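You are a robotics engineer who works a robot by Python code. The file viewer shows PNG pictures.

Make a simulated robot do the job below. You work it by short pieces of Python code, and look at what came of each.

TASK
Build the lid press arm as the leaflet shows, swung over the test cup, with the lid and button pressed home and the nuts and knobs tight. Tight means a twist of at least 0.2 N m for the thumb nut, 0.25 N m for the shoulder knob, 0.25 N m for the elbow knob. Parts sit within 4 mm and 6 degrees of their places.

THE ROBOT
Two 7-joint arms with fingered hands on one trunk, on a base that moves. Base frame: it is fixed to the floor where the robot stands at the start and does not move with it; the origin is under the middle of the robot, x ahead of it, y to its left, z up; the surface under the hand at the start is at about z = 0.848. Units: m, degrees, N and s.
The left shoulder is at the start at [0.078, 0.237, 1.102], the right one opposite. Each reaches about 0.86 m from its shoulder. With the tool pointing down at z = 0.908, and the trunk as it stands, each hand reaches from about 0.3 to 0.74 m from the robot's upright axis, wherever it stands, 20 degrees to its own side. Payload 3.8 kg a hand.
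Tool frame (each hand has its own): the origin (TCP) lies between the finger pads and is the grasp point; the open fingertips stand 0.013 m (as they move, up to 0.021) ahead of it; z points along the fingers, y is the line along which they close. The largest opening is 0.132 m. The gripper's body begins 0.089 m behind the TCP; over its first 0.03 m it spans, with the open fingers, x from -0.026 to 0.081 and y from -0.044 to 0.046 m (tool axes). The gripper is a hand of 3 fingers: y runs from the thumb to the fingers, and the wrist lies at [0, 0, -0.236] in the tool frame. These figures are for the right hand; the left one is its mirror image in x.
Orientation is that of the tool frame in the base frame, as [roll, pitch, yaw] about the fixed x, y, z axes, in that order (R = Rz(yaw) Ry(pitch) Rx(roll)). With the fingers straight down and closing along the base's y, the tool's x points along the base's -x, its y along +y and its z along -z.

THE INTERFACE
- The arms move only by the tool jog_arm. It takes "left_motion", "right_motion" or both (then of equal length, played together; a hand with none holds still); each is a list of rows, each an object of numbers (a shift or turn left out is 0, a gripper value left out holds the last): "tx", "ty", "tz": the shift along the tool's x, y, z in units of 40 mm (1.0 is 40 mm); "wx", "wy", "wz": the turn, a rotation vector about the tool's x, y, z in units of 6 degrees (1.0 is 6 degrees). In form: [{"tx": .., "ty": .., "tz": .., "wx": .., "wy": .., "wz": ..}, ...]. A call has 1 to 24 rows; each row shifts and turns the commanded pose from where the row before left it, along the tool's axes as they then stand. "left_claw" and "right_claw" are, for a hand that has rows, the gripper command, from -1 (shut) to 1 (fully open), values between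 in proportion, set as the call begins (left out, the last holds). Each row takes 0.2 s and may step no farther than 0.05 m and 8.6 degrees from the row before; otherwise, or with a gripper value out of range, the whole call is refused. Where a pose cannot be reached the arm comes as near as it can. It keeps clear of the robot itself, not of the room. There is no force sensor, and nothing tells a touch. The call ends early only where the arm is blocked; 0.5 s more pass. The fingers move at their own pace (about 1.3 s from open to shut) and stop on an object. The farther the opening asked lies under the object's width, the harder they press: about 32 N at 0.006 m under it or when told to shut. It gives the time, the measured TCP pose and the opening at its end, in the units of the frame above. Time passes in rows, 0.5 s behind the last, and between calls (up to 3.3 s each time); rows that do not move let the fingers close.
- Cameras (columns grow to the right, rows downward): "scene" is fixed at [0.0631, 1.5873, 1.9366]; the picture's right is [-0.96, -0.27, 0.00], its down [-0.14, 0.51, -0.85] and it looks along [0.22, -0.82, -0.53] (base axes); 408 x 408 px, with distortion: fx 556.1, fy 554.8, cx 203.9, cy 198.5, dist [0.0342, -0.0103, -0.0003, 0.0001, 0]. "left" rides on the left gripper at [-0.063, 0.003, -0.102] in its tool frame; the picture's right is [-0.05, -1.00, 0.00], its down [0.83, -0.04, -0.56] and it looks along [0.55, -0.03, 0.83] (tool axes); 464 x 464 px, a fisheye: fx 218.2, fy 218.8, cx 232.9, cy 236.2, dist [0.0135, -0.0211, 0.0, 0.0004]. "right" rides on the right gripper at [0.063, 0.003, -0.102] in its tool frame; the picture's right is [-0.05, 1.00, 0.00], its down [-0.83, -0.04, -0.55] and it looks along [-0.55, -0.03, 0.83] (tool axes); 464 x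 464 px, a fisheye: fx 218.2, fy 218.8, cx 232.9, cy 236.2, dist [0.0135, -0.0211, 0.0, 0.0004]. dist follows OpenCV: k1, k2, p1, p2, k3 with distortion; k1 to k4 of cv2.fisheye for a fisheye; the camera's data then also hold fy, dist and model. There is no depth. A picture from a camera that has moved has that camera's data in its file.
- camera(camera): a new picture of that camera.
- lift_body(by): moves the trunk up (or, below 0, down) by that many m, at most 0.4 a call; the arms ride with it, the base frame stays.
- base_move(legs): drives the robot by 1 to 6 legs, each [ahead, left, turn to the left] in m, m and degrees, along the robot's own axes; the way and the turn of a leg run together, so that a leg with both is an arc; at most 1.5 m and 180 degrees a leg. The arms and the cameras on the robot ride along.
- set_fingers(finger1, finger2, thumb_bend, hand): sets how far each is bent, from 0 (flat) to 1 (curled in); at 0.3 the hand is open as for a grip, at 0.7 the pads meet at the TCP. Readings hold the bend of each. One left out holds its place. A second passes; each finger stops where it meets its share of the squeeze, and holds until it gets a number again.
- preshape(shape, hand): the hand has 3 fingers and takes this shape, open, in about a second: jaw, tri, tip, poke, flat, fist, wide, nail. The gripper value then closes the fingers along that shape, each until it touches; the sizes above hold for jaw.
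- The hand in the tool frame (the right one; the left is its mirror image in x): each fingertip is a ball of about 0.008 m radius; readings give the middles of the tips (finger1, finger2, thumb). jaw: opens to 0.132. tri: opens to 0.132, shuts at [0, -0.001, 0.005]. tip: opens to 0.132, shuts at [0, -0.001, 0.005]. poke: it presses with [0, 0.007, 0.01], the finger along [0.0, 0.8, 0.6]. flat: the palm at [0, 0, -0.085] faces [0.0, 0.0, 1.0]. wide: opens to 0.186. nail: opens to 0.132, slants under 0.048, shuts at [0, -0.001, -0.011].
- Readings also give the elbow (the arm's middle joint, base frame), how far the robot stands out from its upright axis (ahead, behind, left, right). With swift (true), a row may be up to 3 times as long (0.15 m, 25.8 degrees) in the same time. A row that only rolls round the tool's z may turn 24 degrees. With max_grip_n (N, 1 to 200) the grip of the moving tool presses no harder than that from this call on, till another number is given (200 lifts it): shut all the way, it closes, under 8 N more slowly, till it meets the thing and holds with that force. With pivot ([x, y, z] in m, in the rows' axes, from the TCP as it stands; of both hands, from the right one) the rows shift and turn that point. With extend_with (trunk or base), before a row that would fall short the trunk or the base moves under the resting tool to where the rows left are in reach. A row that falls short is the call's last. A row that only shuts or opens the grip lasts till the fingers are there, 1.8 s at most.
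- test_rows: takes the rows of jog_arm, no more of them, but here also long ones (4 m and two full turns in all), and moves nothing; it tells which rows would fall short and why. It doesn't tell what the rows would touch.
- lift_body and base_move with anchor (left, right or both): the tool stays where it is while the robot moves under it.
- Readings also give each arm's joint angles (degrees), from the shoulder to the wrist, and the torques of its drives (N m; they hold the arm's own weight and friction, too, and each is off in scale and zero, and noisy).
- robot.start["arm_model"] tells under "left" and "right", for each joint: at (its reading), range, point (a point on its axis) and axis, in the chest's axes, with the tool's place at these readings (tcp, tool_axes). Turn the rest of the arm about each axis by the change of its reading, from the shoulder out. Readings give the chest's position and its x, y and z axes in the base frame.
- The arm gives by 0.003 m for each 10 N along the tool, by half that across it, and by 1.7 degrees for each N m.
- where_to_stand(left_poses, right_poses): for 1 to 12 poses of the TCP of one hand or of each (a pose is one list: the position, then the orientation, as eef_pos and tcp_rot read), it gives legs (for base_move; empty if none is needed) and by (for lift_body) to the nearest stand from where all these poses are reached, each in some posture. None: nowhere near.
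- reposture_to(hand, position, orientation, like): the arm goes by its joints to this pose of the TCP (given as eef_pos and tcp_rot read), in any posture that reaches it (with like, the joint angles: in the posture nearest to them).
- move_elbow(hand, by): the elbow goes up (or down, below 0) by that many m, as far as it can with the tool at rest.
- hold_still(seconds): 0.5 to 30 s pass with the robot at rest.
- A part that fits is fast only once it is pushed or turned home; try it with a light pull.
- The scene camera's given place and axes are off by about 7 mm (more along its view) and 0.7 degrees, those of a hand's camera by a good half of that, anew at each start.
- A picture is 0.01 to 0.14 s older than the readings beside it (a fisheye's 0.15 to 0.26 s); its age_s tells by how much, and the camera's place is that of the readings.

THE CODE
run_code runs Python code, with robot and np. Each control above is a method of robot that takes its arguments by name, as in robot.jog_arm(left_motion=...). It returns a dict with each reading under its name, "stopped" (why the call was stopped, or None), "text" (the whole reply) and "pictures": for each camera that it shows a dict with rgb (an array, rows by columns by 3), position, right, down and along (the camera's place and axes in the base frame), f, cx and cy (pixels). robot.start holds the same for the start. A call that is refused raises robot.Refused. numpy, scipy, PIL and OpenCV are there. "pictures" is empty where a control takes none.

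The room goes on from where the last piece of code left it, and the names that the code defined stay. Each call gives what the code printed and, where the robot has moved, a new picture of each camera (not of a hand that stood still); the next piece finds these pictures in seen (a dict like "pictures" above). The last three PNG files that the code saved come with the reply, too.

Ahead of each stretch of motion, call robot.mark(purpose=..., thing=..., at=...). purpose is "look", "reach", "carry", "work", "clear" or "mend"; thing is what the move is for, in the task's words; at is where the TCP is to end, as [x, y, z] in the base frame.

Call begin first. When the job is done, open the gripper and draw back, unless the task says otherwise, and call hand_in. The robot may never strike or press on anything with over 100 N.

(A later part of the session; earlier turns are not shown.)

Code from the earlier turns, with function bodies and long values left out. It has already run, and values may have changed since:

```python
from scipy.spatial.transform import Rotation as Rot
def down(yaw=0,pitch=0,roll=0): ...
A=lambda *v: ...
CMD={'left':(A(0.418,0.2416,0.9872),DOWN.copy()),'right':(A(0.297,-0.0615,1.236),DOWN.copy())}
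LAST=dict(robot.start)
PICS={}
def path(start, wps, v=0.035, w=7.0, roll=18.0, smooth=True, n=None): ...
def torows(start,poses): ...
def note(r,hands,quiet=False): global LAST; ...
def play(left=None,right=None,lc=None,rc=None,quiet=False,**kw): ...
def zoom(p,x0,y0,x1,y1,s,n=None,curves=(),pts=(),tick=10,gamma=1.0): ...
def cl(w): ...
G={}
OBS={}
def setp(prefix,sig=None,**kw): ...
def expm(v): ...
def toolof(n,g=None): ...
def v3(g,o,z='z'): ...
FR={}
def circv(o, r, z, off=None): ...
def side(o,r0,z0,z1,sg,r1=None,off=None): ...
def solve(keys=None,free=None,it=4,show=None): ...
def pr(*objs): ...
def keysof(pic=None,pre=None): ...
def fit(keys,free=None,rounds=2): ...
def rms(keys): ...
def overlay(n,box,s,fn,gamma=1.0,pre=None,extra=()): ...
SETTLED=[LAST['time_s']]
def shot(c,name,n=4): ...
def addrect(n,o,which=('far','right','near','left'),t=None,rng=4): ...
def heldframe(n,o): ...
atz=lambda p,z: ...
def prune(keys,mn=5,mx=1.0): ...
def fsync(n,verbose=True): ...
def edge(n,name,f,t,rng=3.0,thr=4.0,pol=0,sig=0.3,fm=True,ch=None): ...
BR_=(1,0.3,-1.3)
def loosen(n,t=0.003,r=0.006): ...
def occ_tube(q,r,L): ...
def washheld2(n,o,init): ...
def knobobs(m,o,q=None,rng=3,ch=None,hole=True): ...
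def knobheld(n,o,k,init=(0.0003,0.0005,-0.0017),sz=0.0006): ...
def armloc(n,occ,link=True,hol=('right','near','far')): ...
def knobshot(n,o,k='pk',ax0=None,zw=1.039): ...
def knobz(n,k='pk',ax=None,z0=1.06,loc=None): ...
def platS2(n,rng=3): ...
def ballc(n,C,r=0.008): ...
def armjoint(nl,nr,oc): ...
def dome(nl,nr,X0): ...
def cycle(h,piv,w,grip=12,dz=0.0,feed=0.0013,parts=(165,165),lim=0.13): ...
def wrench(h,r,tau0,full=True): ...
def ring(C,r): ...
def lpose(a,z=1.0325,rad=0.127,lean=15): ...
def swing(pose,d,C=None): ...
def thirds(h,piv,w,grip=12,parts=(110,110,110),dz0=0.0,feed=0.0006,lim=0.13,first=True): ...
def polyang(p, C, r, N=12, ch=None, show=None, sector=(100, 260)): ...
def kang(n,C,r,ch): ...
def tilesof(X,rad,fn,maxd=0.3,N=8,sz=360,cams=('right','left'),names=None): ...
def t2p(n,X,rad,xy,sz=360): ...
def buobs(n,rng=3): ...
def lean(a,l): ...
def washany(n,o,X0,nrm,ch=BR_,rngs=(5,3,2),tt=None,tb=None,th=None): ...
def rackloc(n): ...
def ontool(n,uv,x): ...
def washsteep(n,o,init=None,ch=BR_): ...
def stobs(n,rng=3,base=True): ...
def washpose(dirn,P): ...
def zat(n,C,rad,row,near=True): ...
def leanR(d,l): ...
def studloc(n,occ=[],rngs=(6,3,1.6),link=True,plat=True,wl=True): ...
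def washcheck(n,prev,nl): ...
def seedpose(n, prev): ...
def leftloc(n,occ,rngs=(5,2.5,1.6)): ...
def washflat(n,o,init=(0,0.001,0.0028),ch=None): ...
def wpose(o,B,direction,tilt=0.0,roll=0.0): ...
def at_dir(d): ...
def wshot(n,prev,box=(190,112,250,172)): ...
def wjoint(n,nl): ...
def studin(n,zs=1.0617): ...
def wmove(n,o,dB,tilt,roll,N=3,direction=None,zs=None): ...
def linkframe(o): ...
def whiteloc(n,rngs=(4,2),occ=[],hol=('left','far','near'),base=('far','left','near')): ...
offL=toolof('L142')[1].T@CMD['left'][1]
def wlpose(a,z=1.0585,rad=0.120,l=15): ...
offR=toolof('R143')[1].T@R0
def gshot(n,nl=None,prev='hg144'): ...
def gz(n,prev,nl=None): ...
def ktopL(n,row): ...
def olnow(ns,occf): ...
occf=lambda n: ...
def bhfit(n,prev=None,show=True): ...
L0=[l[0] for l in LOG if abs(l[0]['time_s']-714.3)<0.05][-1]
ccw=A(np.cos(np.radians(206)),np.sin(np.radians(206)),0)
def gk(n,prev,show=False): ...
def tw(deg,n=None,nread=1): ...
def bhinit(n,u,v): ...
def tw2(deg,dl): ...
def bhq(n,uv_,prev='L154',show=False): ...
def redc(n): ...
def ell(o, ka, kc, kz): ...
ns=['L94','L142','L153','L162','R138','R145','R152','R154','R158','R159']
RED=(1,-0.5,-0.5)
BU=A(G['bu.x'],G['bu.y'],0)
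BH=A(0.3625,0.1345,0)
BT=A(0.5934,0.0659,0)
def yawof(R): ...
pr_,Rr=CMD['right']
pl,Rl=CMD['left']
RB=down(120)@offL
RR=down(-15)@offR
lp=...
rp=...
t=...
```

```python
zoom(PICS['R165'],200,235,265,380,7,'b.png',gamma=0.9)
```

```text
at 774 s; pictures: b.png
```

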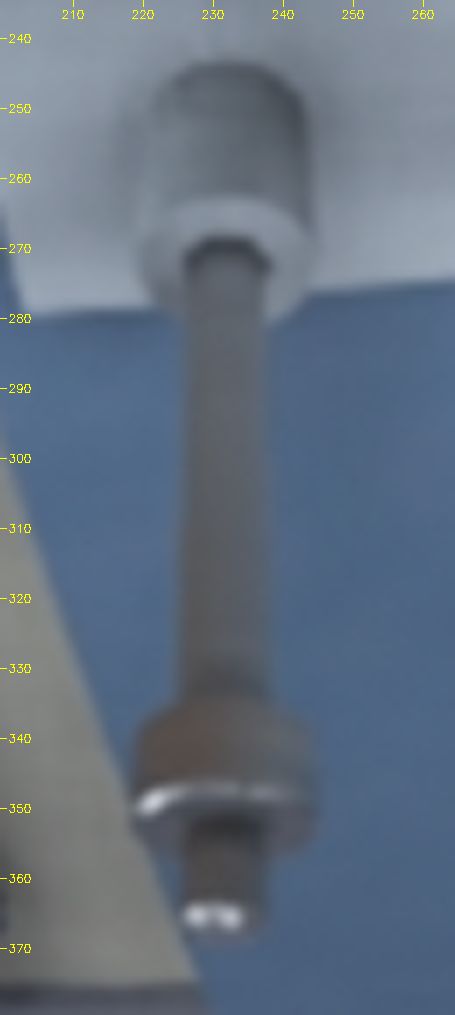

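```python
n='R165'; loosen(n,0.005); PICS[n]['occ']=[occ_tube('rod0',0.013,0.13)]; FR['rod0']=lambda g:(A(0.3095,-0.4129,0.97),np.eye(3))
for r_ in (7,3):
    addrect(n,'rack',('far','right','near','left'),rng=r_,t=np.linspace(0.01,0.99,50)); ks=keysof(n,'rack'); fit(ks,free=['p'+n+'.'],rounds=3)
prune(ks); solve(keysof(n,'rack'),free=['p'+n+'.']); rms(ks); pr('p'+n)
for r_ in (4,2):
    buobs(n,r_); fit(keysof(n,'bu_'),free=['bu.x','bu.y'],rounds=2)
rms(keysof(n,'bu_')); pr('bu'); p,T_=toolof(n); print('tcp',p.round(4),'true-cmd',((p-CMD['right'][0])*1e3).round(1),np.degrees(Rot.from_matrix(T_@down(-15).T).as_rotvec()).round(2))
# rod: frame at the collar's top, z up along the rod
FR['rd']=lambda g:(A(g['rd.x'],g['rd.y'],g['rd.z']),expm([g['rd.rx'],g['rd.ry'],0]))
setp('rd',x=(0.3095,0.002),y=(-0.4129,0.002),z=(0.9563,0.002),rx=(0,0.02),ry=(0,0.02))
setp('Rd',r=(0.005,0.0005),rc=(0.009,0.001),hc=(0.009,0.002),rp=(0.004,0.001),hp=(0.0104,0.002))
def rodobs(n,q,rng=3,zs=(-0.075,-0.016),pin=True,name='rd'):
    for sg in (1,-1):
        edge(n,name+'_s%d'%sg,side(q,'Rd.r',zs[0],zs[1],sg),np.linspace(0,1,14),rng=rng,fm=False,thr=2.5)
        edge(n,name+'_c%d'%sg,side(q,'Rd.rc',lambda g:-g['Rd.hc'],0,sg),np.linspace(0.1,0.9,5),rng=rng,fm=False,thr=2.5)
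        if pin: edge(n,name+'_p%d'%sg,side(q,'Rd.rp',0.004,'Rd.hp',sg),np.linspace(0,0.8,4),rng=rng,fm=False,thr=2.5)
    edge(n,name+'_cb',circv(q,'Rd.rc',lambda g:-g['Rd.hc']),np.r_[np.arange(-80,-35,12.),np.arange(40,81,12.)],rng=rng,fm=False,thr=2.5)
    edge(n,name+'_ct',circv(q,'Rd.rc',-0.0003),np.r_[np.arange(100,145,11.),np.arange(216,261,11.)],rng=rng,fm=False,thr=2.5)
    if pin: edge(n,name+'_pt',circv(q,'Rd.rp',lambda g:g['Rd.hp']-0.0003),np.arange(120,241,20.),rng=rng,fm=False,thr=2.5)
PICS[n]['occ']=[]
for r_ in (3,1.6):
    rodobs(n,'rd',r_); fit(keysof(n,'rd_'),free=['rd.','Rd.'],rounds=2)
rms(keysof(n,'rd_')); pr('rd','Rd')
overlay(n,(195,165,265,380),5,'b.png')
n='L165'; loosen(n,0.004); PICS[n]['occ']=[]
for r_ in (6,2.5):
    addrect(n,'base',('far','right'),t=np.linspace(0.01,0.99,60),rng=r_); ks=keysof(n,'base'); fit(ks,free=['p'+n+'.'],rounds=2)
prune(ks); rms(ks); pr('p'+n)
for r_ in (6,2):
    edge(n,'bt_o',ell('bt','bt.a0','bt.c0','bt.z'),np.arange(-130,131,13.),rng=r_,ch=RED,fm=False)
    fit([(m,'bt_o') for m in ns+[n] if m!='L162']+keysof(n,'base'),free=['bt.','p'+n+'.'],rounds=2)
rms(keysof(n)); pr('bt','p'+n); p,T_=toolof(n); print('tcp',p.round(4),'true-cmd',((p-CMD['left'][0])*1e3).round(1),np.degrees(Rot.from_matrix(T_@down(120).T).as_rotvec()).round(2))
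overlay(n,(0,0,300,300),3,'a.png')
```

```text
R165/rack_far 19 0.16; R165/rack_right 50 0.11; R165/rack_near 50 0.21; R165/rack_left 49 0.12
pR165 tx=-0.7(0.1) ty=-1.9(0.2) tz=-0.2(0.2) rx=-2.3(1.1) ry=-0.7(1.2) rz=-0.0(0.9)
R165/bu_t 17 0.16; R165/bu_n 15 0.55; R165/bu_h 19 1.23; R165/bu_fb 10 0.80; R165/bu_b 10 0.71; R165/bu_s1 0 0.00; R165/bu_f1 5 0.23; R165/bu_s-1 2 1.81; R165/bu_f-1 5 0.49
bu x=241.5(0.0) y=-394.4(0.0) z=879.2(0.1) r=15.6(0.0) ri=6.3(0.0) zf=870.1(0.1) rs=10.3(0.0) z0=848.5(0.1)
tcp [ 0.2352 -0.3902  0.9227] true-cmd [-6.5  4.  -2.3] [-0.1   0.61  0.25]
R165/rd_s1 14 0.26; R165/rd_c1 4 0.94; R165/rd_p1 2 1.64; R165/rd_s-1 14 0.24; R165/rd_c-1 5 0.44; R165/rd_p-1 4 0.89; R165/rd_cb 8 0.33; R165/rd_ct 10 0.28; R165/rd_pt 7 0.72
rd x=310.1(1.7) y=-411.7(0.6) z=956.4(0.9) rx=2.2(6.0) ry=-4.9(17.1)
Rd r=4.8(0.1) rc=9.0(0.1) hc=9.2(0.3) rp=4.9(0.2) hp=6.8(0.2)
L165/base_far 58 0.09; L165/base_right 37 0.09
pL165 tx=1.1(0.7) ty=1.1(1.9) tz=-0.2(0.9) rx=0.1(1.5) ry=-0.3(1.4) rz=-1.0(0.9)
L165/base_far 58 0.10; L165/base_right 37 0.09; L165/bt_o 21 0.25
bt x=593.0(0.1) y=65.9(0.1) z=854.8(0.3) a0=19.3(0.1) c0=10.6(0.8)
pL165 tx=1.0(0.1) ty=0.8(0.2) tz=-0.2(0.2) rx=0.6(1.0) ry=-0.3(1.2) rz=-1.1(0.8)
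tcp [0.5954 0.0652 0.904 ] true-cmd [ 2.  -0.7 -1. ] [ 0.28 -0.38 -0.55]
at 774 s; pictures: b.png, a.png
```

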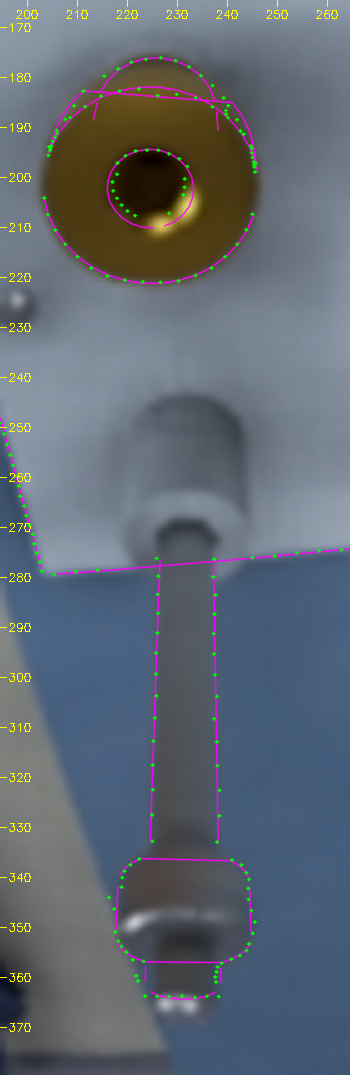

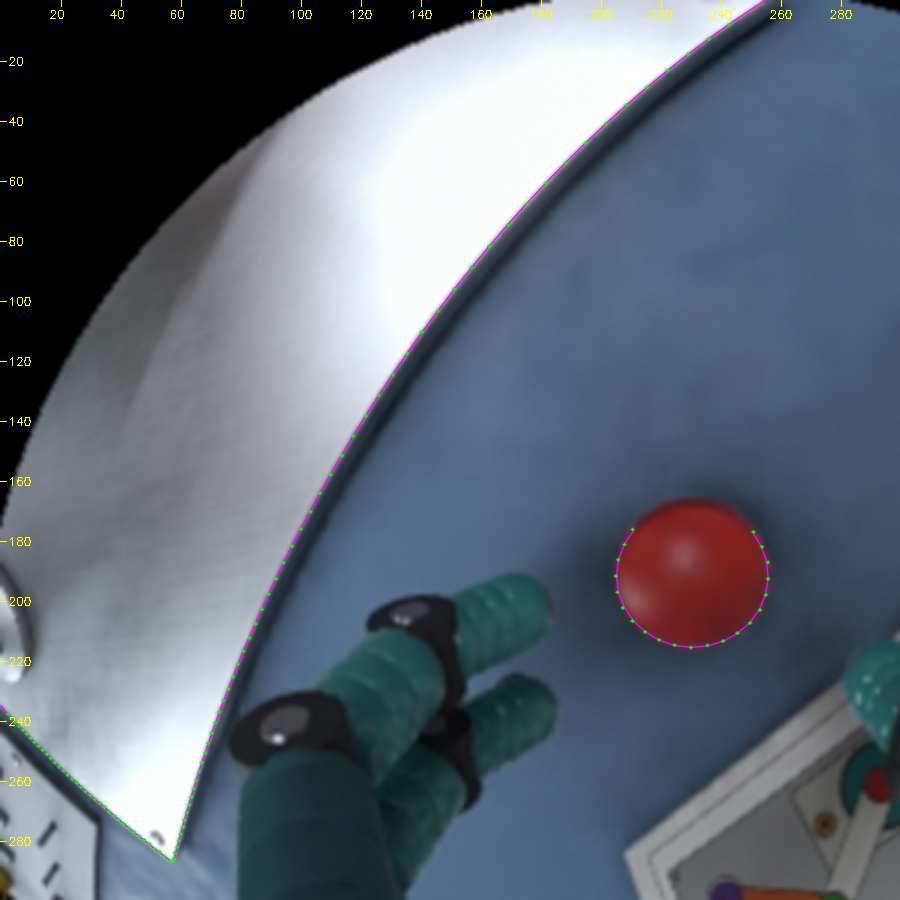

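```python
fsync('R165'); fsync('L165')
BU=A(G['bu.x'],G['bu.y'],0); BT=A(G['bt.x'],G['bt.y'],0)
robot.mark(purpose='reach',thing='brass bushing and red button',at=[0.2415,-0.3944,0.880])
gR=atz(BU,0.8802)-down(-15)@A(0,0.0008,0); gL=atz(BT,0.8597)-down(120)@A(0,0.0008,0)
rp=path(CMD['right'],[(atz(gR,0.905),RR),(gR,RR)],v=0.013); lp=path(CMD['left'],[(atz(gL,0.887),RB),(gL,RB)],v=0.013,n=len(rp))
r=play(left=lp,right=rp)
shot('left','L166',3); shot('right','R166',3)
n='R166'; seedpose(n,'R165'); PICS[n]['occ']=[]
for r_ in (4,2):
    buobs(n,r_); OBS.pop((n,'bu_h'),None); fit(keysof(n,'bu_'),free=['p'+n+'.t'],rounds=2)
p,T_=toolof(n); print('bushing in tool',(T_.T@(v3(G,'bu')-p)*1e3).round(1)); rms(keysof(n,'bu_'))
n='L166'; seedpose(n,'L165'); PICS[n]['occ']=[]
for r_ in (4,2):
    edge(n,'bt_o',ell('bt','bt.a0','bt.c0','bt.z'),np.arange(-130,131,13.),rng=r_,ch=RED); fit([(n,'bt_o')],free=['p'+n+'.t'],rounds=2)
p,T_=toolof(n); print('button in tool',(T_.T@(v3(G,'bt')-p)*1e3).round(1)); rms(keysof(n))
overlay('R166',(160,150,300,290),6,'a.png',gamma=0.8); overlay('L166',(160,150,300,290),6,'b.png',gamma=0.8)
```

```text
sync R165 true-cmd [-6.49  4.02 -2.25] [ 0.12  0.14 -0.28]
sync L165 true-cmd [ 2.02 -0.74 -1.  ] [ 0.27 -0.33 -0.81]
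left t=775.8 pos [0.5907 0.0648 0.8611] err mm [-3.  -1.5  1.4] rot err [ 0.2 -0.3 -0.7] w 0.0575 q [120.4, 45.8, -98.5, 74.6, -72.9, 74.5, 85.2] tau [19.04, 4.93, 4.82, -1.41, -0.08, -0.15, 0.05]
right t=775.8 pos [ 0.2418 -0.3944  0.881 ] err mm [0.5 0.8 0.8] rot err [ 0.4  0.4 -0.5] w 0.0475 q [116.4, 124.5, -100.6, 142.8, 96.0, -76.3, -39.2] tau [2.91, 1.46, 5.2, -0.49, 0.08, -0.14, -0.04]
bushing in tool [-3.8  0.5 -6.1]
R166/bu_t 0 0.00; R166/bu_n 2 0.23; R166/bu_fb 4 1.15; R166/bu_b 7 0.85; R166/bu_s1 0 0.00; R166/bu_f1 5 0.97; R166/bu_s-1 0 0.00; R166/bu_f-1 5 1.03
button in tool [1.1 0.4 4.4]
L166/bt_o 21 0.39
at 776 s; pictures: scene, right, left, a.png, b.png
```

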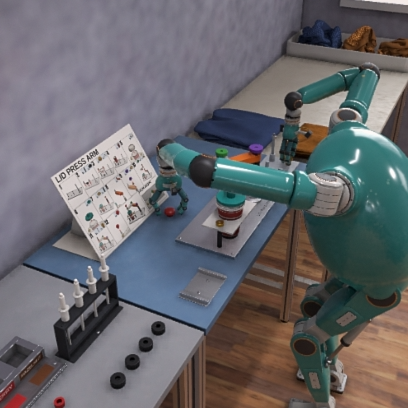

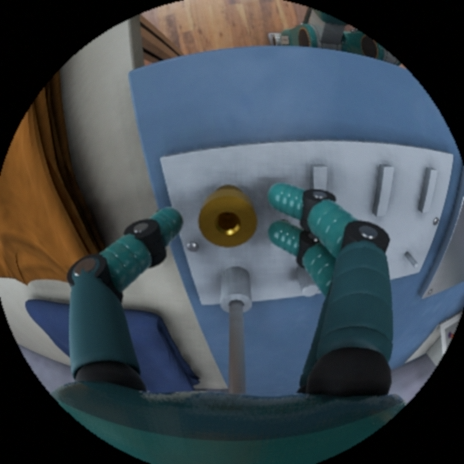

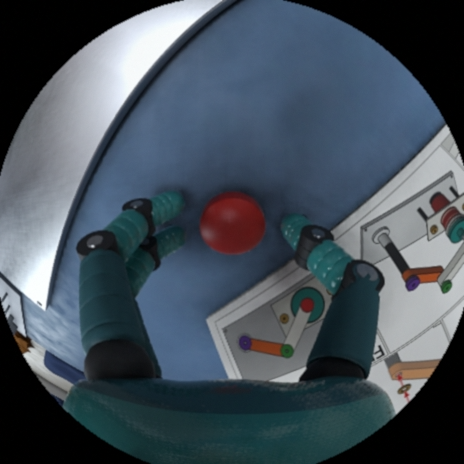

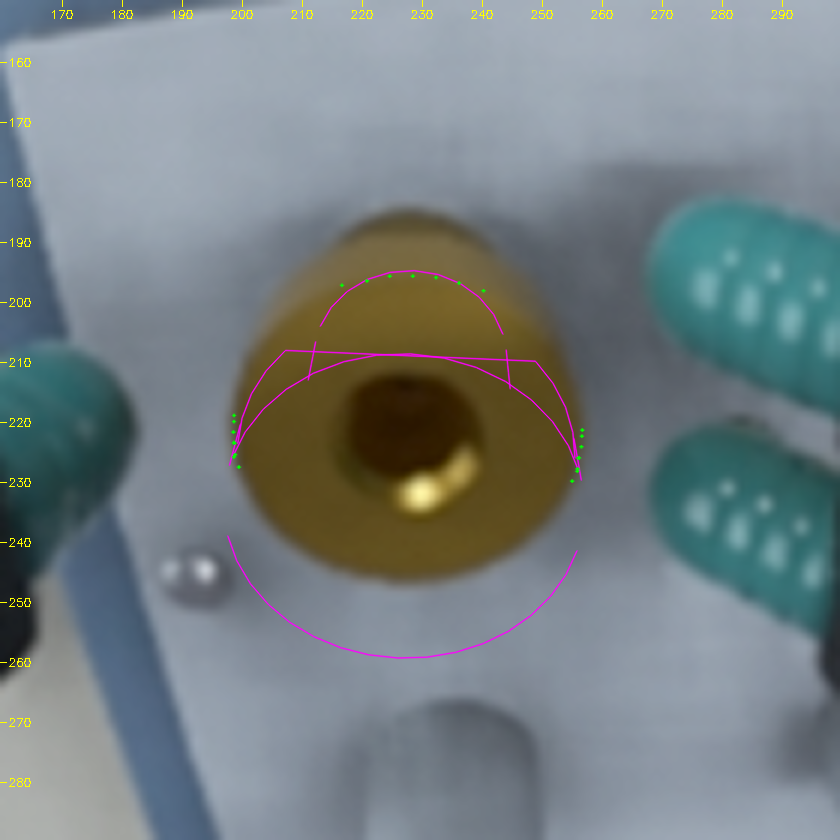

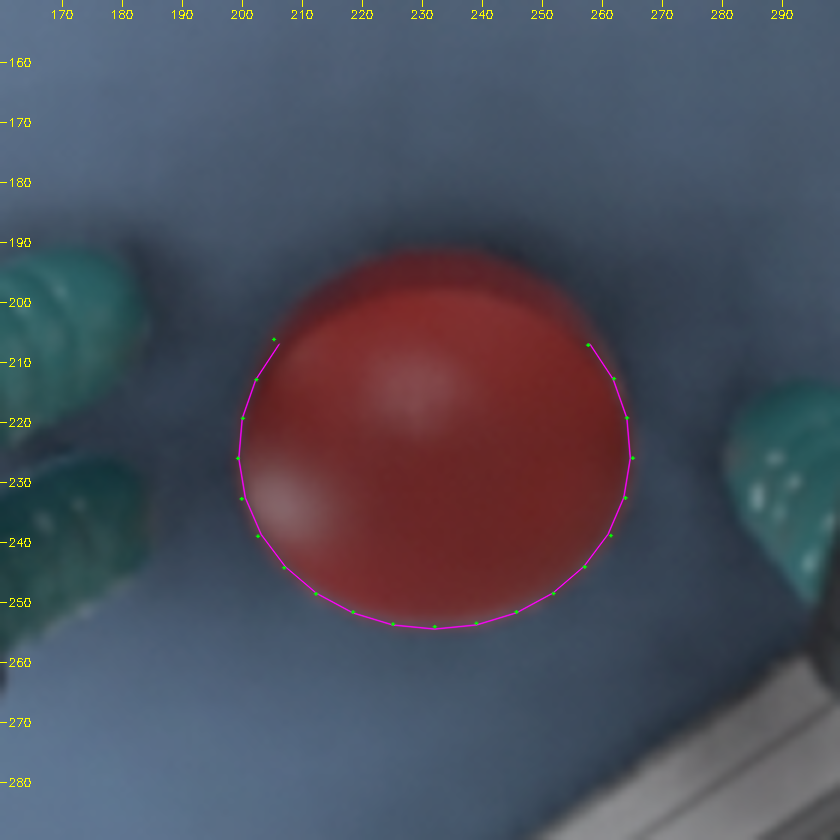

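```python
def rackfit(n,prev=None,rngs=(5,2.5)):
    loosen(n,0.005)
    if prev:
        for k in ('tx','ty','tz','rx','ry','rz'): G['p'+n+'.'+k]=G['p'+prev+'.'+k]
    PICS[n]['occ']=[occ_tube('rod0',0.013,0.13)]
    for r_ in rngs:
        addrect(n,'rack',('far','right','near','left'),rng=r_,t=np.linspace(0.01,0.99,50)); ks=keysof(n,'rack'); fit(ks,free=['p'+n+'.'],rounds=3)
    prune(ks); solve(keysof(n,'rack'),free=['p'+n+'.']); rms(keysof(n,'rack')); p,T_=toolof(n); print(n,'tcp',p.round(4),'true-cmd',((p-CMD['right'][0])*1e3).round(1))
n='R166'; rackfit(n,'R165')
for r_ in (3,2):
    buobs(n,r_); OBS.pop((n,'bu_h'),None); fit(keysof(n,'bu_'),free=['bu.x','bu.y'],rounds=2)
p,T_=toolof(n); print('bushing in tool',(T_.T@(v3(G,'bu')-p)*1e3).round(1)); rms(keysof(n,'bu_')); pr('bu')
overlay('R166',(160,150,300,290),6,'a.png',gamma=0.8)
n='L166'; loosen(n,0.004)
for k in ('tx','ty','tz','rx','ry','rz'): G['p'+n+'.'+k]=G['pL165.'+k]
for r_ in (4,2):
    addrect(n,'base',('far','right'),t=np.linspace(0.01,0.99,60),rng=r_); ks=keysof(n,'base'); fit(ks,free=['p'+n+'.'],rounds=2)
setp('Bt',rb=(0.017,0.003),rr=(0.0192,0.001),zr=(0.0,0.003))
ns2=['L142','L153','L165','L166','L94','R152','R154']
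for r_ in (3,1.5):
    for m in ns2:
        edge(m,'bt_o',ell('bt','bt.a0','bt.c0','bt.z'),np.arange(-100,101,10.),rng=r_,ch=RED,fm=False)
        if m in ('L142','L153','L165','L166'):
            edge(m,'bt_b',circv('bt','Bt.rb',0.840),np.arange(-40,41,10.),rng=r_,ch=RED,fm=False)
            edge(m,'bt_r',circv('bt','Bt.rr',lambda g:g['bt.z']+g['Bt.zr']),np.arange(-40,41,10.),rng=r_,ch=(1,0,0),pol=0,fm=False) if m=='L166' else None
    ks=[k for m in ns2 for k in keysof(m,'bt_')]+keysof('L165','base')+keysof('L166','base'); fit(ks,free=['bt.','Bt.','pL165.','pL166.'],rounds=2)
rms(ks); pr('bt','Bt','pL165','pL166'); p,T_=toolof('L166'); print('button in tool',(T_.T@(v3(G,'bt')-p)*1e3).round(1),p.round(4),((p-CMD['left'][0])*1e3).round(1))
overlay('L166',(180,170,290,270),8,'b.png',gamma=0.6)
```

```text
R166/rack_far 25 0.38; R166/rack_right 41 0.14; R166/rack_near 48 0.16; R166/rack_left 46 0.25
R166 tcp [ 0.2411 -0.3954  0.88  ] true-cmd [-0.2 -0.2 -0.2]
bushing in tool [0.  0.9 0.8]
R166/bu_t 17 0.17; R166/bu_n 14 0.50; R166/bu_fb 10 0.78; R166/bu_b 9 0.31; R166/bu_s1 0 0.00; R166/bu_f1 5 0.29; R166/bu_s-1 4 0.61; R166/bu_f-1 5 0.52
bu x=241.3(0.0) y=-394.5(0.0) z=879.2(0.1) r=15.6(0.0) ri=6.3(0.0) zf=870.1(0.1) rs=10.3(0.0) z0=848.5(0.1)
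L142/bt_o 21 0.13; L142/bt_b 0 0.00; L153/bt_o 21 0.18; L153/bt_b 0 0.00; L165/bt_o 21 0.20; L165/bt_b 9 0.29; L166/bt_o 21 0.19; L166/bt_b 9 0.43; L166/bt_r 9 0.16; L94/bt_o 21 0.18; R152/bt_o 21 0.13; R154/bt_o 21 0.08; L165/base_far 58 0.11; L165/base_right 37 0.09; L166/base_far 54 0.12; L166/base_right 22 0.56
bt x=593.1(0.2) y=66.0(0.1) z=856.0(0.7) a0=19.2(0.1) c0=5.9(2.0)
Bt rb=16.7(0.2) rr=18.8(0.4) zr=-0.6(1.1)
pL165 tx=1.1(0.1) ty=0.9(0.2) tz=-0.1(0.2) rx=0.7(1.0) ry=-0.3(1.2) rz=-1.3(0.8)
pL166 tx=0.1(0.1) ty=-1.0(0.2) tz=-2.4(0.2) rx=-1.0(0.9) ry=-0.8(1.3) rz=-0.8(0.7)
button in tool [1.2 0.4 3. ] [0.5928 0.0672 0.859 ] [-0.9  1.  -0.7]
at 776 s; pictures: a.png, b.png
```

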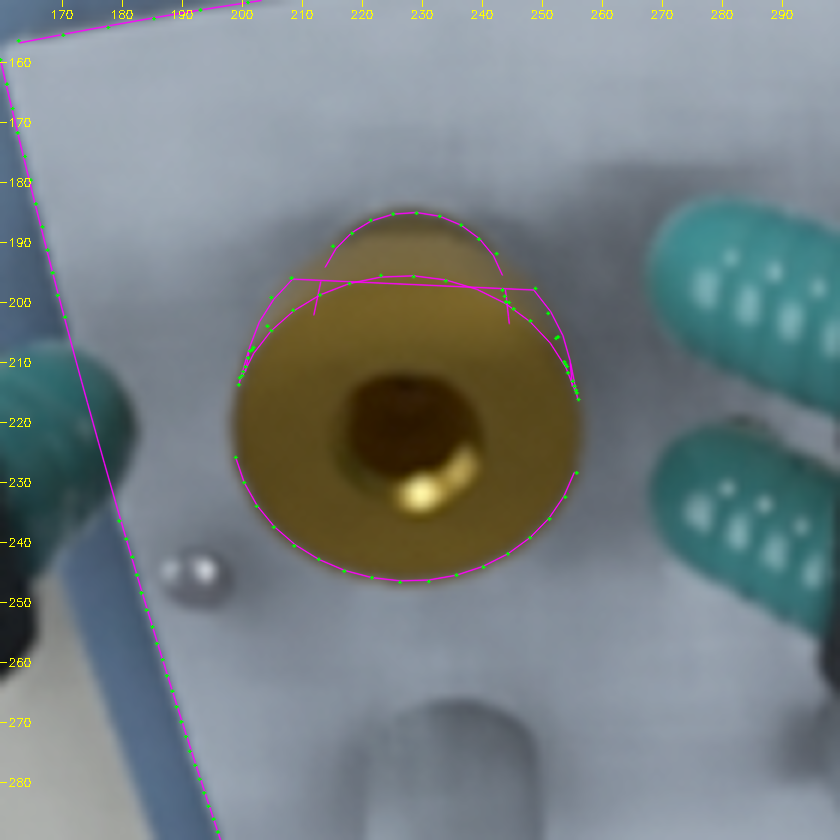

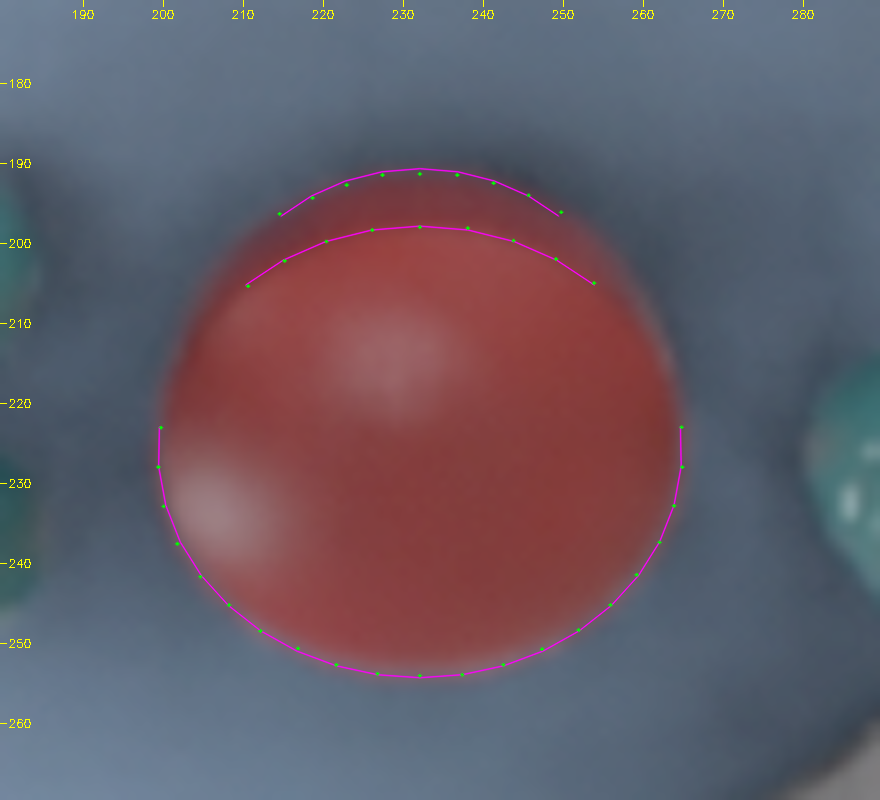

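```python
robot.mark(purpose='reach',thing='brass bushing and red button',at=[0.2413,-0.3945,0.880])
fsync('L166'); fsync('R166')
gL=atz(A(G['bt.x'],G['bt.y'],0),0.8583)-down(120)@A(0,0.0008,0)
r=play(left=[(gL,RB)]*3,right=[CMD['right']]*3,lc=-1,rc=-1,max_grip_n=12)
r=robot.hold_still(seconds=0.5); note(r,[],True); SETTLED[0]=r['time_s']
print(r['left_width'],r['right_width'],r['left_fingertips'],r['right_fingertips'])
ok=0.026<r['left_width']<0.04 and 0.018<r['right_width']<0.033
if ok:
    robot.mark(purpose='carry',thing='brass bushing and red button',at=[0.2413,-0.3945,0.92])
    r=play(left=path(CMD['left'],[(gL+A(0,0,0.04),RB)],v=0.012),right=path(CMD['right'],[(CMD['right'][0]+A(0,0,0.04),RR)],v=0.012))
shot('left','L167',3); shot('right','R167',3)
zoom(PICS['L167'],160,150,300,290,6,'b.png',gamma=0.7); zoom(PICS['R167'],160,150,300,290,6,'a.png',gamma=0.7)
```

```text
sync L166 true-cmd [-0.89  0.97 -0.72] [ 0.21 -0.38 -0.79]
sync R166 true-cmd [-0.18 -0.21 -0.23] [ 0.1   0.16 -0.3 ]
left t=777.3 pos [0.5928 0.0658 0.8597] err mm [-1.  -0.6  1.4] rot err [ 0.1 -0.2 -0.6] w 0.0317 q [120.3, 45.5, -98.5, 74.1, -73.0, 74.5, 85.0] tau [19.0, 3.93, 5.15, -1.4, -0.01, -0.06, 0.0]
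right t=777.3 pos [ 0.2419 -0.3943  0.8813] err mm [0.8 1.1 1.3] rot err [ 0.4  0.4 -0.4] w 0.0251 q [116.4, 124.5, -100.5, 142.8, 96.0, -76.4, -39.2] tau [2.42, 0.84, 5.06, -0.53, 0.08, -0.2, -0.03]
0.0303 0.0254 [[-0.0123, 0.0252, 0.0045], [0.0117, 0.0233, 0.0049], [0.0001, -0.0233, 0.004]] [[0.012, 0.02, 0.0051], [-0.012, 0.021, 0.005], [-0.0002, -0.0198, 0.0044]]
left t=779.2 pos [0.5933 0.0654 0.9016] err mm [-0.5 -1.   3.3] rot err [ 0.1 -0.2 -0.7] w 0.03 q [123.5, 46.6, -96.9, 73.9, -71.1, 78.6, 84.4] tau [19.08, 4.38, 5.11, -1.9, -0.02, 0.01, -0.02]
right t=779.2 pos [ 0.2424 -0.3959  0.9205] err mm [ 1.3 -0.5  0.5] rot err [ 0.4  0.4 -0.4] w 0.0251 q [119.5, 126.1, -93.7, 141.9, 103.2, -83.5, -40.5] tau [2.37, 0.63, 5.3, -1.58, 0.09, -0.14, -0.08]
at 780 s; pictures: scene, right, left, b.png, a.png
```

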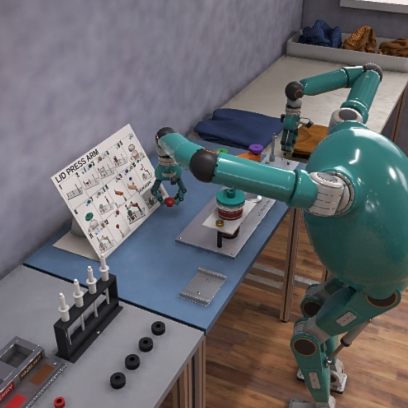

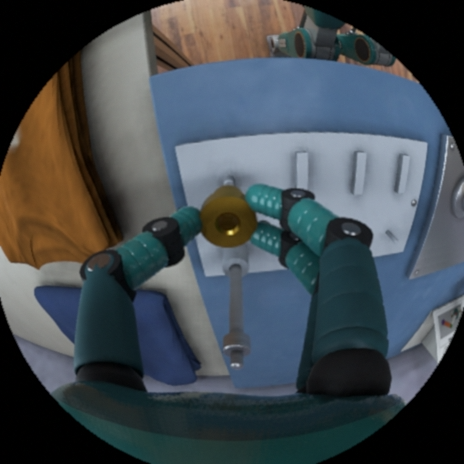

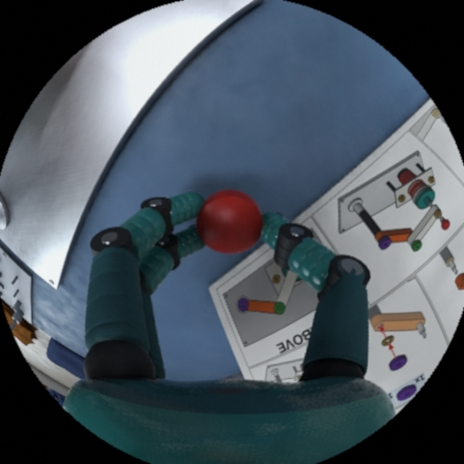

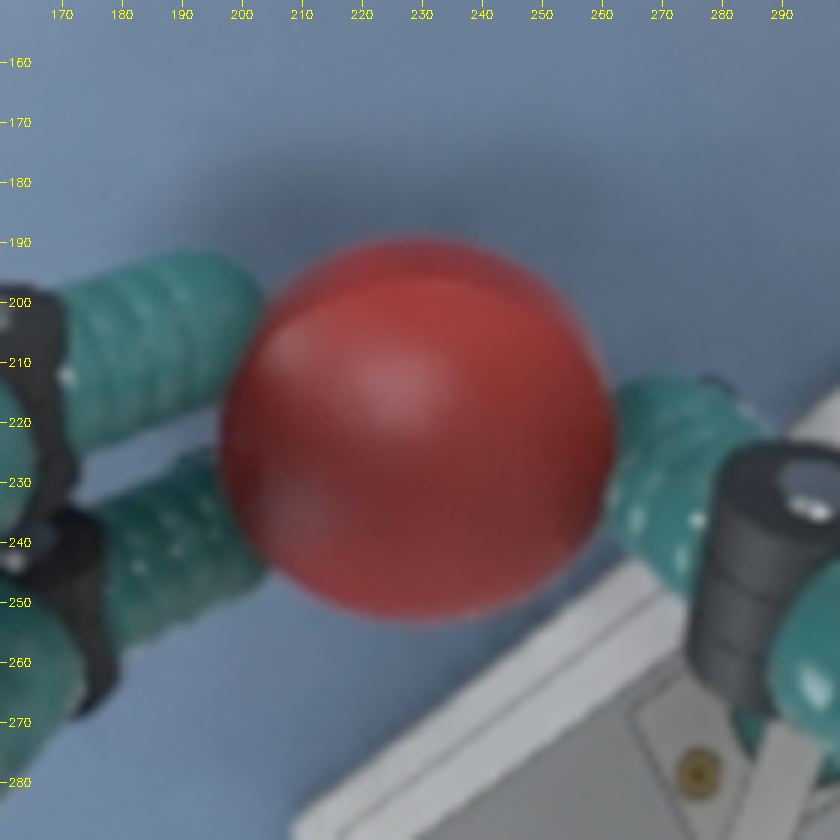

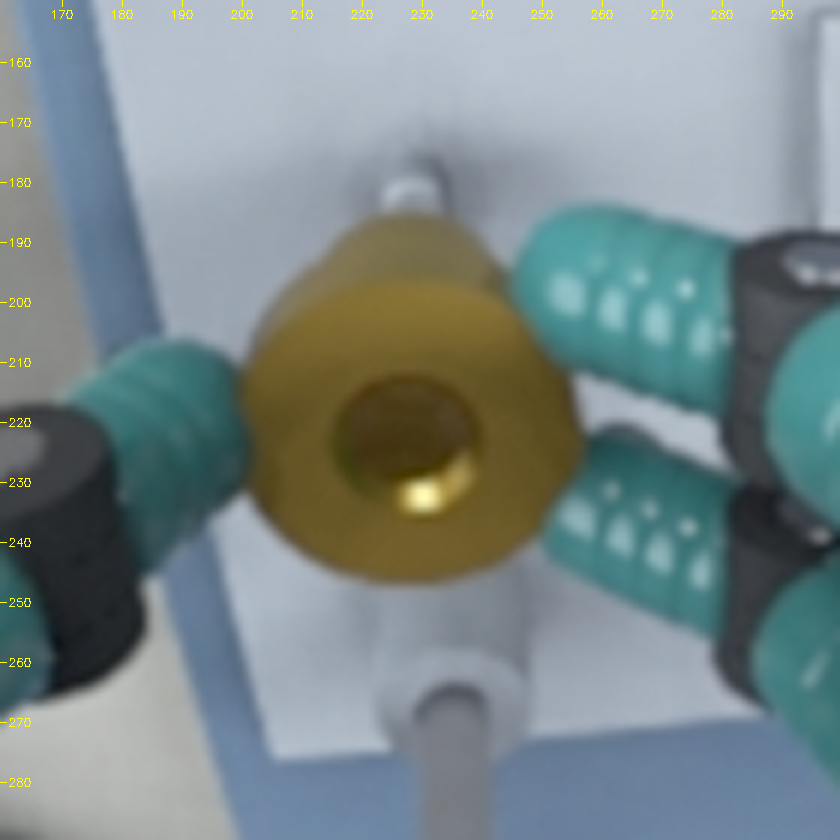

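```python
def buheld(n,o,prev=None):
    if prev: setp(o,**{k:(G[prev+'.'+k],0.002 if k in 'xyz' else 0.03) for k in ('x','y','z','rx','ry')})
    else: setp(o,x=(0,0.002),y=(0.0009,0.002),z=(0.0008,0.001),rx=(0,0.03),ry=(0,0.03))
    q=heldframe(n,o); zf=G['bu.zf']-G['bu.z']; z0=G['bu.z0']-G['bu.z']
    for r_ in (3,1.6):
        edge(n,o+'_t',circv(q,'bu.r',0),np.arange(130,236,8.),rng=r_,ch=BR_,fm=False)
        edge(n,o+'_n',circv(q,'bu.r',0),np.arange(-50,41,10.),rng=min(r_,2),fm=False,sig=0.5)
        edge(n,o+'_b',circv(q,'bu.rs',z0),np.arange(-56,57,14.),rng=r_,ch=BR_,fm=False)
        fit(keysof(n,o+'_'),free=[o+'.'],rounds=2)
    rms(keysof(n,o+'_')); pr(o); return q
def btheld(n,o,prev=None):
    if prev: setp(o,**{k:(G[prev+'.'+k],0.002 if k in 'xyz' else 0.03) for k in ('x','y','z','rx','ry')})
    else: setp(o,x=(0,0.002),y=(0.0009,0.002),z=(0.003,0.001),rx=(0,0.03),ry=(0,0.03))
    q=heldframe(n,o)
    for r_ in (4,1.6):
        edge(n,o+'_o',ell(q,'bt.a0','bt.c0',0),np.arange(-100,101,10.),rng=r_,ch=RED,fm=False)
        edge(n,o+'_b',circv(q,'Bt.rb',0.840-G['bt.z']),np.arange(-40,41,10.),rng=min(r_,3),ch=RED,fm=False)
        edge(n,o+'_r',circv(q,'Bt.rr','Bt.zr'),np.arange(-40,41,10.),rng=min(r_,3),ch=(1,0,0),fm=False)
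        fit(keysof(n,o+'_'),free=[o+'.'],rounds=2)
    rms(keysof(n,o+'_')); pr(o); return q
rackfit('R167','R165'); buheld('R167','hb167'); overlay('R167',(180,170,280,260),8,'a.png',gamma=0.7,pre='hb')
PICS['L167']['occ']=[]; btheld('L167','ht167'); overlay('L167',(180,170,280,270),8,'b.png',gamma=0.7,pre='ht')
# refine the rod with this second view
n='R167'; PICS[n]['occ']=[]; setp('Rd',rp=(0.004,0.0003),hp=(0.0104,0.001))
for r_ in (3,1.6):
    for m in ('R165','R167'): rodobs(m,'rd',r_,pin=False)
    fit(keysof('R165','rd_')+keysof('R167','rd_'),free=['rd.','Rd.r','Rd.hc'],rounds=2) if [OBS.pop(k) for k in list(OBS) if k[1] in('rd_p1','rd_p-1','rd_pt')] is not None else None
rms(keysof('R165','rd_')+keysof('R167','rd_')); pr('rd','Rd')
dirv=lambda a:A(np.cos(np.radians(a)),np.sin(np.radians(a)),0)
WP=atz(BH+0.115*dirv(80),1.04); WR=lean(80,20)@offL; R10=down(-10)@offR
lp=path(CMD['left'],[(A(0.565,0.11,0.99),down(112)@offL),(A(0.47,0.235,1.04),lean(92,12)@offL),(WP,WR)],v=0.03)
rp=path(CMD['right'],[(A(0.247,-0.385,1.02),RR),(A(0.335,-0.22,1.13),RR),(A(0.36,0.06,1.145),R10),(atz(BH,1.135),R10),(atz(BH,1.117),R10,0.015)],v=0.04)
print(len(lp),len(rp))
t=robot.test_rows(left_motion=torows(CMD['left'],(lp+[lp[-1]]*24)[:24]),right_motion=torows(CMD['right'],(rp+[rp[-1]]*24)[:24])); print(t['text'])
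```

```text
R167/rack_far 19 0.14; R167/rack_right 37 0.14; R167/rack_near 50 0.19; R167/rack_left 49 0.12
R167 tcp [ 0.2416 -0.3954  0.92  ] true-cmd [ 0.4 -0.1  0. ]
R167/hb167_t 14 0.13; R167/hb167_n 8 0.46; R167/hb167_b 9 0.14
hb167 x=0.1(0.2) y=1.1(0.1) z=-0.1(0.2) rx=5.6(6.3) ry=3.1(4.3)
L167/ht167_o 21 0.21; L167/ht167_b 9 0.45; L167/ht167_r 9 0.27
ht167 x=-0.2(0.1) y=2.0(0.1) z=2.0(0.2) rx=-13.6(10.1) ry=2.9(5.7)
R165/rd_s1 14 0.19; R165/rd_c1 3 0.71; R165/rd_s-1 14 0.32; R165/rd_c-1 5 0.47; R165/rd_cb 8 0.11; R165/rd_ct 9 0.10; R167/rd_s1 14 0.25; R167/rd_c1 3 0.13; R167/rd_s-1 14 0.29; R167/rd_c-1 5 0.24; R167/rd_cb 8 0.15; R167/rd_ct 8 0.17
rd x=309.6(1.3) y=-411.3(0.4) z=956.9(0.7) rx=1.6(5.1) ry=3.9(15.5)
Rd r=4.8(0.1) rc=8.7(0.1) hc=9.7(0.2) rp=4.0(0.2) hp=10.4(0.2)
13 20
every row is in reach
left fingertips at the last pose, as now bent (base frame): [[0.359, 0.261, 1.033], [0.357, 0.238, 1.041], [0.404, 0.241, 1.038]]
right fingertips at the last pose, as now bent (base frame): [[0.36, 0.153, 1.115], [0.384, 0.151, 1.115], [0.365, 0.113, 1.116]]
at 780 s; pictures: scene, a.png, b.png
```

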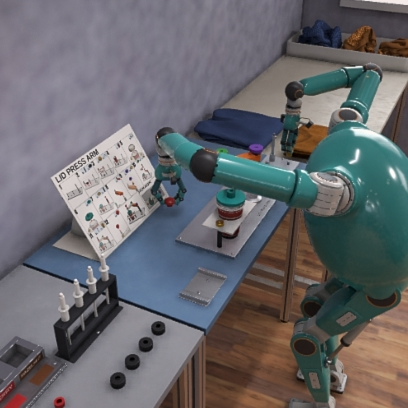

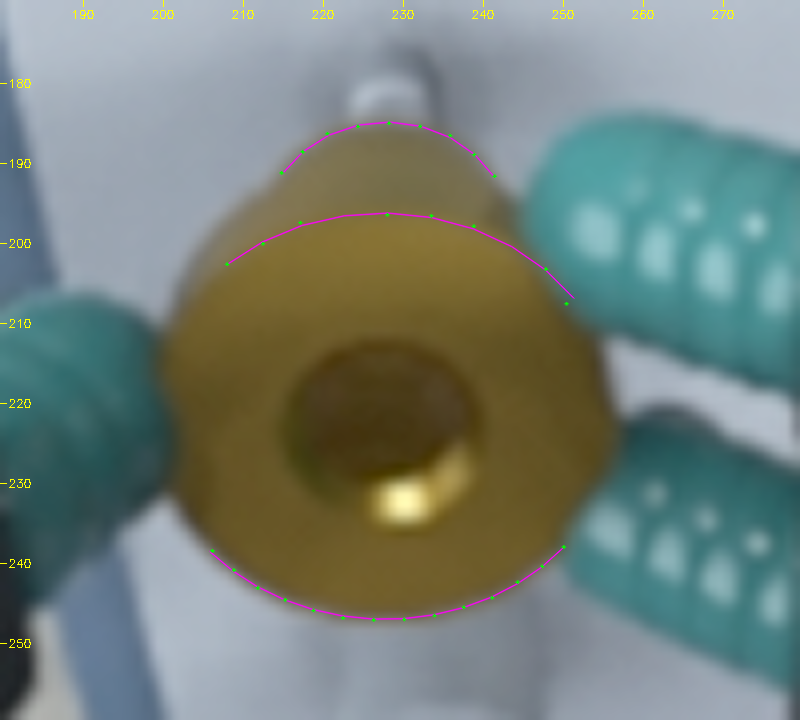

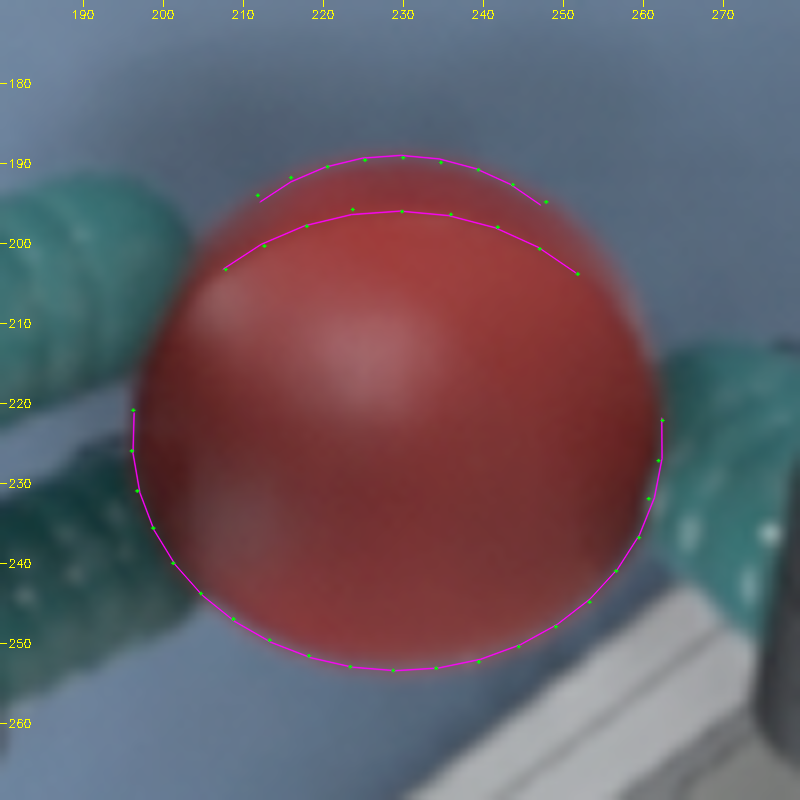

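```python
robot.mark(purpose='carry',thing='brass bushing',at=[0.3625,0.1345,1.117])
comp=A(-0.006,0.003,-0.001)
rp=path(CMD['right'],[(A(0.247,-0.385,1.02),RR),(A(0.335,-0.22,1.13),RR),(A(0.356,0.06,1.14),R10),(atz(BH,1.132)+comp,R10),(atz(BH,1.117)+comp,R10,0.015)],v=0.04)
r=play(left=lp,right=rp)
shot('left','L168'); shot('right','R168'); tauR=np.array(LAST['right_joint torques'])
zoom(PICS['L168'],170,240,300,390,6,'b.png',gamma=0.8); zoom(PICS['R168'],150,110,310,270,6,'a.png',gamma=0.8)
```

```text
left t=783.9 pos [0.3818 0.2469 1.0411] err mm [-0.7 -0.9  1.1] rot err [ 0.2 -0.1 -0.3] w 0.0299 q [129.6, 106.5, -85.4, 121.4, -50.7, 84.9, 38.6] tau [7.15, -0.91, 5.23, -1.88, 0.22, -0.38, -0.03]
right t=783.9 pos [0.363  0.1343 1.1182] err mm [ 6.5 -3.2  2.2] rot err [ 0.2  0.6 -0.6] w 0.0247 q [150.9, 19.7, -78.8, 70.8, 126.4, -96.2, 1.3] tau [12.4, 8.87, 5.33, -2.97, 0.0, -0.01, -0.07]
at 784 s; pictures: scene, right, left, b.png, a.png
```

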